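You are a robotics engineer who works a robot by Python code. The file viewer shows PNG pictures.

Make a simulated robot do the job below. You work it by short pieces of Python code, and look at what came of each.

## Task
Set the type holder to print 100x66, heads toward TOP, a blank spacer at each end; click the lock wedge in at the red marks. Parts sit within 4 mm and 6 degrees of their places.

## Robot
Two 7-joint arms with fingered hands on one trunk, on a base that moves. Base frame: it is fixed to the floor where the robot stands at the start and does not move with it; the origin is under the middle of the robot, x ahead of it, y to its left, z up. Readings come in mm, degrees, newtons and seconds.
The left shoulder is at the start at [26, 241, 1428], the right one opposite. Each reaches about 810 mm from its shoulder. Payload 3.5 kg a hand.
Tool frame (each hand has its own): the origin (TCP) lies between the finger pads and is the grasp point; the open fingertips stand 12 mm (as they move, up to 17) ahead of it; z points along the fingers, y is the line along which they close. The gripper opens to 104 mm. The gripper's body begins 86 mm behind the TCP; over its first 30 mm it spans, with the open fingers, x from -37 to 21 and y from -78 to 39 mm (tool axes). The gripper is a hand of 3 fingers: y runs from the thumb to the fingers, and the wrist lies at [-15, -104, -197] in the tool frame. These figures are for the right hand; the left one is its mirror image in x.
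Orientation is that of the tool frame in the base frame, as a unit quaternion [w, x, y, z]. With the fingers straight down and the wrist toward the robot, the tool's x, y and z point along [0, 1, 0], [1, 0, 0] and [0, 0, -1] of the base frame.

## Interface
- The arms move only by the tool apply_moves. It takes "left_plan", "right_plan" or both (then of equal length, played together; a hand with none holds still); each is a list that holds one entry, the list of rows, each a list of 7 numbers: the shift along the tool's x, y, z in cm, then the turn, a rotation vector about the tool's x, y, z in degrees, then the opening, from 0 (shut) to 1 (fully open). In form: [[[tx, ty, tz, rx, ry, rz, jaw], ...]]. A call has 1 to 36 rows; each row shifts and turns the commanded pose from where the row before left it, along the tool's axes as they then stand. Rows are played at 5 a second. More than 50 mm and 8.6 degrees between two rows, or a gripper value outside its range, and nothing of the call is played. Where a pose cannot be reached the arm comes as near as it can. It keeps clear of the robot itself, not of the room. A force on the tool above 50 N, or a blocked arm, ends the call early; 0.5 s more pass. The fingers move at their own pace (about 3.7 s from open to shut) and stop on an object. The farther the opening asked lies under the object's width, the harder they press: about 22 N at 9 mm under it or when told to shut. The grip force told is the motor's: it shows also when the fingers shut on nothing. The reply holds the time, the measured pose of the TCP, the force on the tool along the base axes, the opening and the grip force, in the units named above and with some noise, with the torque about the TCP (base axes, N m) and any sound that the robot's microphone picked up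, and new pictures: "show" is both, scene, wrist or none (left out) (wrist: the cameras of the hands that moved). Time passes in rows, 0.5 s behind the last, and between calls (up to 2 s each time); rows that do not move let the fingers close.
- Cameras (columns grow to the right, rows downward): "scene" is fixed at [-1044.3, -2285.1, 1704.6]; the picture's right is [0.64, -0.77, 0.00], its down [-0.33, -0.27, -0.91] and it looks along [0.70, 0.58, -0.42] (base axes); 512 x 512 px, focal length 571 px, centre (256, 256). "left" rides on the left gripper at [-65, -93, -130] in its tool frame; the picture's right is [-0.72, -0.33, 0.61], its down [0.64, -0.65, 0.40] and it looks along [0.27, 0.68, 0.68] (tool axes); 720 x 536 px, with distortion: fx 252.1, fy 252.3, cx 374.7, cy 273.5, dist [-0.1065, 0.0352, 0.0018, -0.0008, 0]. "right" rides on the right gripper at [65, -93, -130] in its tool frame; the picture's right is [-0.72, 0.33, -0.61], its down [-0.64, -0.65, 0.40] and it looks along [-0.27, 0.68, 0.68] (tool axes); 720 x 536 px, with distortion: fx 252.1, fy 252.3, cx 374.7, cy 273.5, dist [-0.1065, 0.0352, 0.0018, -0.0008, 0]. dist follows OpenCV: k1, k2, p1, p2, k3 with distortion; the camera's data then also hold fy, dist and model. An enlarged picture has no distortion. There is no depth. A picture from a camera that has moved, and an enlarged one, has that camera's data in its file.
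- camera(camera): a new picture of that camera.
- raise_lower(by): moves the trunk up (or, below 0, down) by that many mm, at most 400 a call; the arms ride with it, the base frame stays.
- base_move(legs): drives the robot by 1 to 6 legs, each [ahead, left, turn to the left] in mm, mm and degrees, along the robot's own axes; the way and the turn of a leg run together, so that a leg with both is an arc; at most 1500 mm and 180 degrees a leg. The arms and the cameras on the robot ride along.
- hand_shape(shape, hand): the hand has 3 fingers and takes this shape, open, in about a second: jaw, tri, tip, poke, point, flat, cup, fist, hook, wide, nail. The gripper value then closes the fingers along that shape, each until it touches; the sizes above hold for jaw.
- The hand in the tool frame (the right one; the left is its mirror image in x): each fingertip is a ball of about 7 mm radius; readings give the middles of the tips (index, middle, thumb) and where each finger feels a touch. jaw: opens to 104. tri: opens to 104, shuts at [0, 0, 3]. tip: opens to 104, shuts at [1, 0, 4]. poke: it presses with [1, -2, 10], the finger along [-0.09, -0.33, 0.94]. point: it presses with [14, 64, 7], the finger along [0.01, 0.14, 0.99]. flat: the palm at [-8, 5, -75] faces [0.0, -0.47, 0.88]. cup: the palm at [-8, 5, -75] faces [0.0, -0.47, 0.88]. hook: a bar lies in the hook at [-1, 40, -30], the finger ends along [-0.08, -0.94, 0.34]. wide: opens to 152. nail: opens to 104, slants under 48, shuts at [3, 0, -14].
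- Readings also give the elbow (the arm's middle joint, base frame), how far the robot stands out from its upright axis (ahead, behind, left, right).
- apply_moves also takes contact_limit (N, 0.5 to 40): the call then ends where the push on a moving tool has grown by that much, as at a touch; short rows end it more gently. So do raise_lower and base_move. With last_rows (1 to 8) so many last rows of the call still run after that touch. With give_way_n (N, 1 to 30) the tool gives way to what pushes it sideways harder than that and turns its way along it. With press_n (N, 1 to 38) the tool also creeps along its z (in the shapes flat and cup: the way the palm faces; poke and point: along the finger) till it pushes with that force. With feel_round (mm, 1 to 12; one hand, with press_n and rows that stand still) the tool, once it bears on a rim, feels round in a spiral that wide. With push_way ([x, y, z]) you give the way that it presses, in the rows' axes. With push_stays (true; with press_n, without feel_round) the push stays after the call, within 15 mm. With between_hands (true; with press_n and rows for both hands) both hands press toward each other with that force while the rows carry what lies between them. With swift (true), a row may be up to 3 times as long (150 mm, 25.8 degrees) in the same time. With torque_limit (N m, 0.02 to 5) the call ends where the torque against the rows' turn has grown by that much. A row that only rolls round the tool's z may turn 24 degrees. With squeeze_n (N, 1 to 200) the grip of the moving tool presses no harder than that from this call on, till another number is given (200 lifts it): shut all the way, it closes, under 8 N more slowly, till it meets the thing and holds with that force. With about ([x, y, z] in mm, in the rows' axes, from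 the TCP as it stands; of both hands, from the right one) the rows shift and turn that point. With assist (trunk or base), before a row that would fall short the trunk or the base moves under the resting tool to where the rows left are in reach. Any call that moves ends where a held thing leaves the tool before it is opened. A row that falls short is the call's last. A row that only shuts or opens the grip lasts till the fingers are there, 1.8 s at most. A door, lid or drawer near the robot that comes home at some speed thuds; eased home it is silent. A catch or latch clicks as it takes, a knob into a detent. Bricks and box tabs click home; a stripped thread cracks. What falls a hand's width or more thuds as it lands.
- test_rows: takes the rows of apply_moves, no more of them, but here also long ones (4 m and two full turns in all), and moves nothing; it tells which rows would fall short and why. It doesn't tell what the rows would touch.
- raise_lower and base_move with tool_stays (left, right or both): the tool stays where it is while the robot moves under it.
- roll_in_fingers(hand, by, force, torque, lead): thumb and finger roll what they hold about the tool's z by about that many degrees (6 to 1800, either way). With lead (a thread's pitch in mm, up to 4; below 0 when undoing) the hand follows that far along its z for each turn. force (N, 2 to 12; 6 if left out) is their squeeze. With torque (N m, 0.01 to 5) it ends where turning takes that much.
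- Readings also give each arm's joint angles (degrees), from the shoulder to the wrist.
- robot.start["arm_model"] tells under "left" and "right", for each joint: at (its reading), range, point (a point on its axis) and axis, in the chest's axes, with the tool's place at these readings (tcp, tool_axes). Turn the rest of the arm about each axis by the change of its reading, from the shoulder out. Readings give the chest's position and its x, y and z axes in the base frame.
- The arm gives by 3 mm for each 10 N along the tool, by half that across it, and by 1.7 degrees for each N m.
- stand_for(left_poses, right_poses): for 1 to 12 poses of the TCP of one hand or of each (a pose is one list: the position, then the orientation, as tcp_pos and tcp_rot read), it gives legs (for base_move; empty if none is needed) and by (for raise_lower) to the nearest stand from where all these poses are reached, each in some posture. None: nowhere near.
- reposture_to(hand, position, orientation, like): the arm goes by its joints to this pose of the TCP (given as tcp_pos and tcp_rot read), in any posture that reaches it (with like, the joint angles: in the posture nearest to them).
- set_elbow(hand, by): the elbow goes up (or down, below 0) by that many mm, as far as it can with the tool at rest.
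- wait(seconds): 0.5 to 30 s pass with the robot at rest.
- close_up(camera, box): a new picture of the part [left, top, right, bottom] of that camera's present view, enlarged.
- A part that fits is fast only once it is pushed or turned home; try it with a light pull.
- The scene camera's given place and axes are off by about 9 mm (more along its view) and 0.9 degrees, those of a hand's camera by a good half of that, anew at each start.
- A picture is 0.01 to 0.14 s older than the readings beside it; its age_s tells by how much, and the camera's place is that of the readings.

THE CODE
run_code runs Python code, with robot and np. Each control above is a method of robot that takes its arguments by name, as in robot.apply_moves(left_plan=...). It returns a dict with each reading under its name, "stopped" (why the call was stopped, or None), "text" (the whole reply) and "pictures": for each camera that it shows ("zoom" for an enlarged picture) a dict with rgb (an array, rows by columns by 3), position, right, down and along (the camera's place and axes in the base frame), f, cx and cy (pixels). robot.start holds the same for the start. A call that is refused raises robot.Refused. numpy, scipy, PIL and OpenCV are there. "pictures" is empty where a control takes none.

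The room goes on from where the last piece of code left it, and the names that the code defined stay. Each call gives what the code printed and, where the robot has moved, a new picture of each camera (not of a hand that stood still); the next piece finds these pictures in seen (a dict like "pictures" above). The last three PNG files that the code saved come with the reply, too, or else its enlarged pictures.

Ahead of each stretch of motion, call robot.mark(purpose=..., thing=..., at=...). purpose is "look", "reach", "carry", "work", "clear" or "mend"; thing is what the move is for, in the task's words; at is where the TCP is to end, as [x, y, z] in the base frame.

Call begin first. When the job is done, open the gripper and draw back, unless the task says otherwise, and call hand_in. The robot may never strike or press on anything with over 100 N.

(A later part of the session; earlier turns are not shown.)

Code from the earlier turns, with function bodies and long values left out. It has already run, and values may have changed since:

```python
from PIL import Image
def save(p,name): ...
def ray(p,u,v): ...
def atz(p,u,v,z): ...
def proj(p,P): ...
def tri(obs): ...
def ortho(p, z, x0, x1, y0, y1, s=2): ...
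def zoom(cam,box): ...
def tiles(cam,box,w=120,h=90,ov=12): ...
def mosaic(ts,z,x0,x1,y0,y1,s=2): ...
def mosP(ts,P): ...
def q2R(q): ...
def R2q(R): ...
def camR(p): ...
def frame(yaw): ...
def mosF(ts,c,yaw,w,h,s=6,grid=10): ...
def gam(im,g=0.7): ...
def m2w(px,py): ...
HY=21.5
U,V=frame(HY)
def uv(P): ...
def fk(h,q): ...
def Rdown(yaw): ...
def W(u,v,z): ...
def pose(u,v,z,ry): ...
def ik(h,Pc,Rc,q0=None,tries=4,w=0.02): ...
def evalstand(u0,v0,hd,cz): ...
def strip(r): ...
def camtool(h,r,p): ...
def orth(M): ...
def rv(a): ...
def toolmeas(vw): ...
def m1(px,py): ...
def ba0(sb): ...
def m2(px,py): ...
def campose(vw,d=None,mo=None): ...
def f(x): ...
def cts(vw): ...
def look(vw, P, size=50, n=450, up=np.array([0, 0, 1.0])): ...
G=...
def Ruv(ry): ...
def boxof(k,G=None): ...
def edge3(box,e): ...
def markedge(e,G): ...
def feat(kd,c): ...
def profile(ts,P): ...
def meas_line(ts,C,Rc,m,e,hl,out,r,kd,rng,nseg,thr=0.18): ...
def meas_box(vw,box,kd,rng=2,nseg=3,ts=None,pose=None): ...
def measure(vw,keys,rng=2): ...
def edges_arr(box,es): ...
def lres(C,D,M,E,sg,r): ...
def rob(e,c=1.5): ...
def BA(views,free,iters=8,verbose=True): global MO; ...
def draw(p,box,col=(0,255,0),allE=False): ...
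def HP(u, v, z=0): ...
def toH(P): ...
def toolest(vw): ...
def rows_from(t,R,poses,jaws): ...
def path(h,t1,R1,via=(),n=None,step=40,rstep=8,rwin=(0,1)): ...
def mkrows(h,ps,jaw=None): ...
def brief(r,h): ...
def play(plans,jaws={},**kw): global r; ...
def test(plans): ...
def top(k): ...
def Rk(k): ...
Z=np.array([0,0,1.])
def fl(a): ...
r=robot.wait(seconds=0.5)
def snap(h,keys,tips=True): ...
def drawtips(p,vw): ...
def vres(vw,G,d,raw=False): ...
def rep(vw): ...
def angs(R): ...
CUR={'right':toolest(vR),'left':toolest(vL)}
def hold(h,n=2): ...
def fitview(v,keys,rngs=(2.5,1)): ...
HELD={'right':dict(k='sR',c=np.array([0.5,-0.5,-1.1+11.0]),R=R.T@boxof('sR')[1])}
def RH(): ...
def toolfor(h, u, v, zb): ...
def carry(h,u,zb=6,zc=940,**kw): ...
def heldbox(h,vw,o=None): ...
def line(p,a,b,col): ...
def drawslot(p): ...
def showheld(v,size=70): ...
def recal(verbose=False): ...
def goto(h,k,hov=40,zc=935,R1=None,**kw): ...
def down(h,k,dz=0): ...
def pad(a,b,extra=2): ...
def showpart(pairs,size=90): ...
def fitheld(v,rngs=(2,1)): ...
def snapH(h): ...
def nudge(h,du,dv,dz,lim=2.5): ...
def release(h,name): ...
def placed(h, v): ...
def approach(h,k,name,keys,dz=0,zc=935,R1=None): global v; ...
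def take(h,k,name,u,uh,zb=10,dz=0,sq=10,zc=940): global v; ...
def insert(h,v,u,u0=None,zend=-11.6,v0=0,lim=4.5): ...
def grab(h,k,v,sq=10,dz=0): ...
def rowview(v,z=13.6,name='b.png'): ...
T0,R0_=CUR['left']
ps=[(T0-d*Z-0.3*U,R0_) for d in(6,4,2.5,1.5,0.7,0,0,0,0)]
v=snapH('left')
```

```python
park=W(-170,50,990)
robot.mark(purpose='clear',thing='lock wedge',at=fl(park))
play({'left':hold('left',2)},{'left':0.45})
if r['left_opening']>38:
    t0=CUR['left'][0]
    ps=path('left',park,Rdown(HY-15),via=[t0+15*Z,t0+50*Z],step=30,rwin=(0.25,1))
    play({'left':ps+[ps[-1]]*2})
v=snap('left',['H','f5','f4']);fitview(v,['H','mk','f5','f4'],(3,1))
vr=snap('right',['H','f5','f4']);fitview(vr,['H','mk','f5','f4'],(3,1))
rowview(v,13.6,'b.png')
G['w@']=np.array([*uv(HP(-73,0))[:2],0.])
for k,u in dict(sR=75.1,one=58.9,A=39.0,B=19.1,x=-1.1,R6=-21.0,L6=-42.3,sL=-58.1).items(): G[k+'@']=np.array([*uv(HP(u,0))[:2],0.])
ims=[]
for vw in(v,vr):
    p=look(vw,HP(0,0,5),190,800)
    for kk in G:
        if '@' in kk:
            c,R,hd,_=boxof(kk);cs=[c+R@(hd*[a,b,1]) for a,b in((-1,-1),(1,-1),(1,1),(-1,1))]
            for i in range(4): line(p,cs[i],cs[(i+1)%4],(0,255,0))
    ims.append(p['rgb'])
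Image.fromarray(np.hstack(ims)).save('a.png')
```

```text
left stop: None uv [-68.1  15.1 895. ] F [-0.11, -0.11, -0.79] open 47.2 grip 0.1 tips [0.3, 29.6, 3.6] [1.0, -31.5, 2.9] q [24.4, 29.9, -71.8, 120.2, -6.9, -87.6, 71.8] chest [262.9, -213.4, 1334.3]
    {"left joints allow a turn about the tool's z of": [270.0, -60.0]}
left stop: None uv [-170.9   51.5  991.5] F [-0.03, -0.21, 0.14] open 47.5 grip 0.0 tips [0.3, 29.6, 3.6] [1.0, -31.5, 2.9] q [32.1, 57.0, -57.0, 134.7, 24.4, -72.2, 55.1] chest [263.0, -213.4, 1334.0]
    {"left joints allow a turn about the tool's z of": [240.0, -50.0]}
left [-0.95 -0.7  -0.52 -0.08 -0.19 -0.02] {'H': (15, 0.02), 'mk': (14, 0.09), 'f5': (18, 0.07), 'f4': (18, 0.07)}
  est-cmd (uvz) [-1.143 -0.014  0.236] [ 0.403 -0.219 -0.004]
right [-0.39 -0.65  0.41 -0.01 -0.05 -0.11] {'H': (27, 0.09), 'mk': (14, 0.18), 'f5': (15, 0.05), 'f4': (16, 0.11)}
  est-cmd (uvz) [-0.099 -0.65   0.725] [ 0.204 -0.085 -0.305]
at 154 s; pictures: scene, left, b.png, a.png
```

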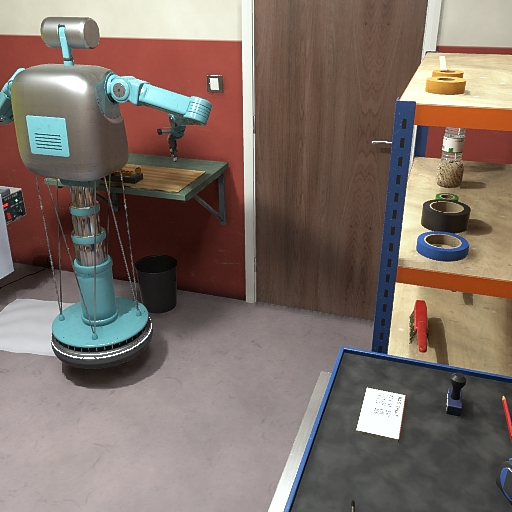

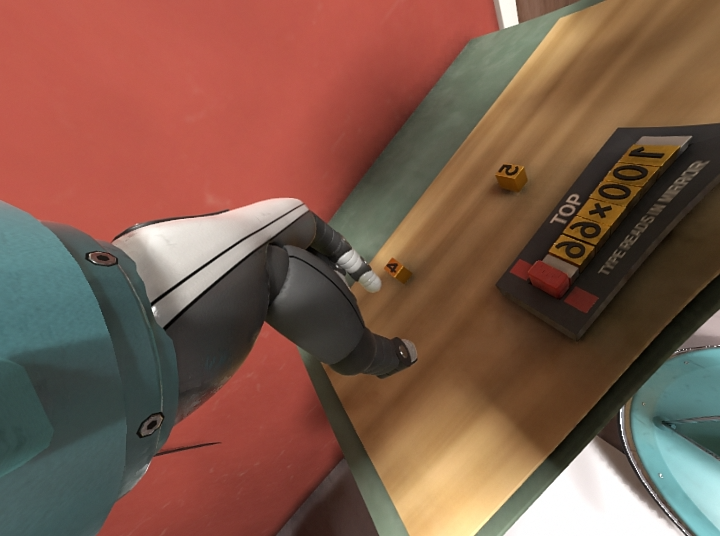

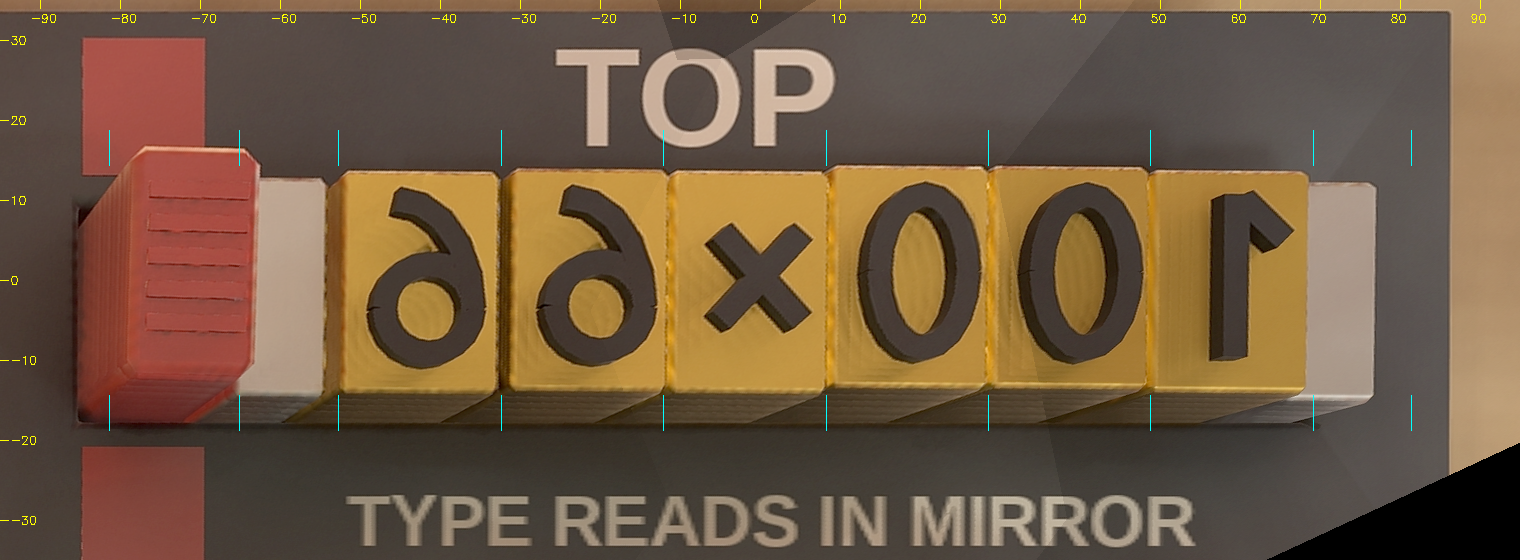

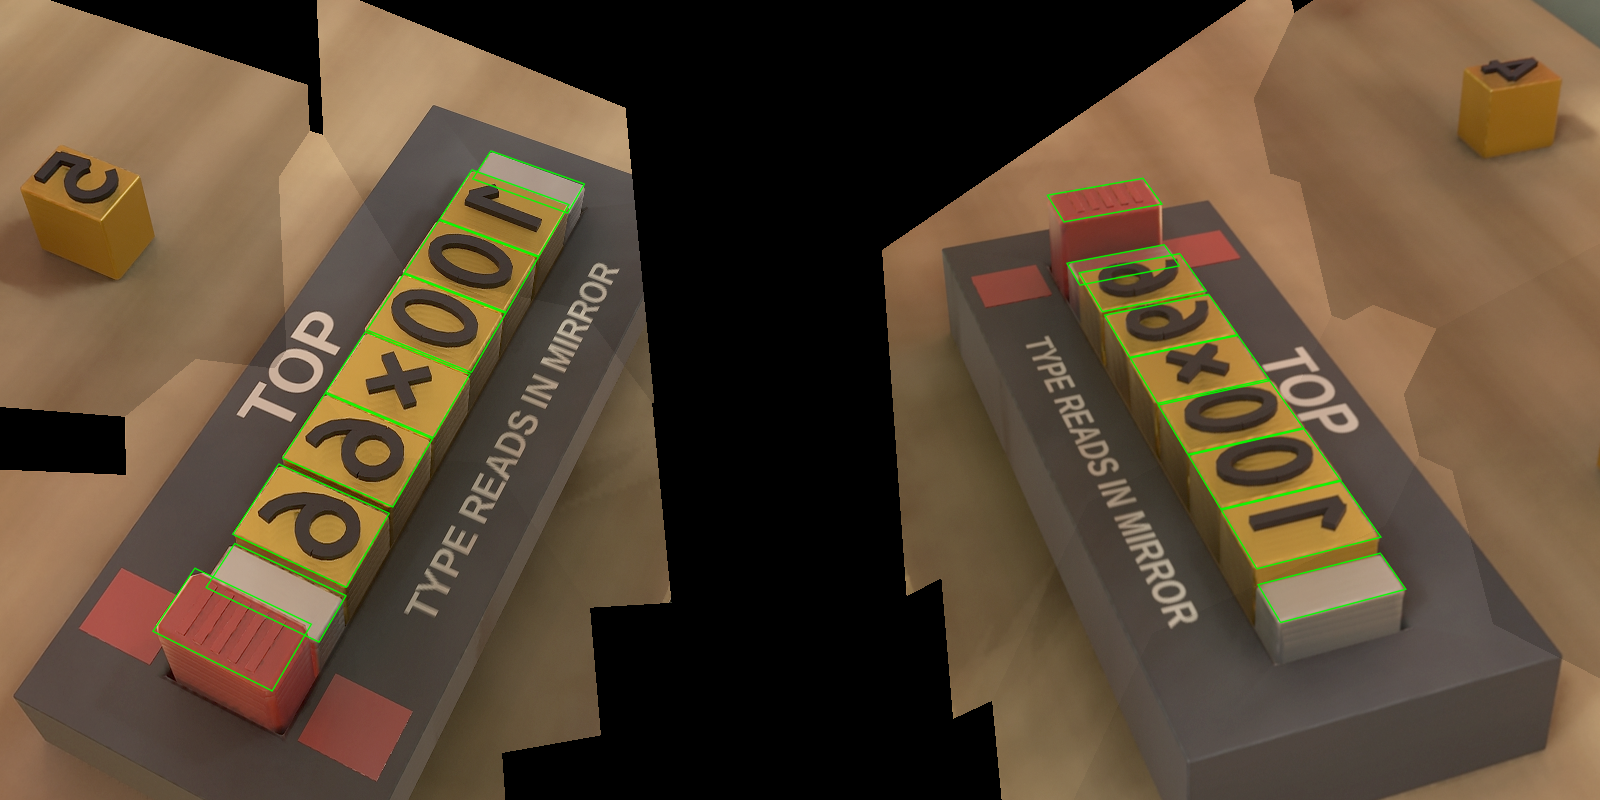

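Request:
hand_in()

```text
Handed in.
```

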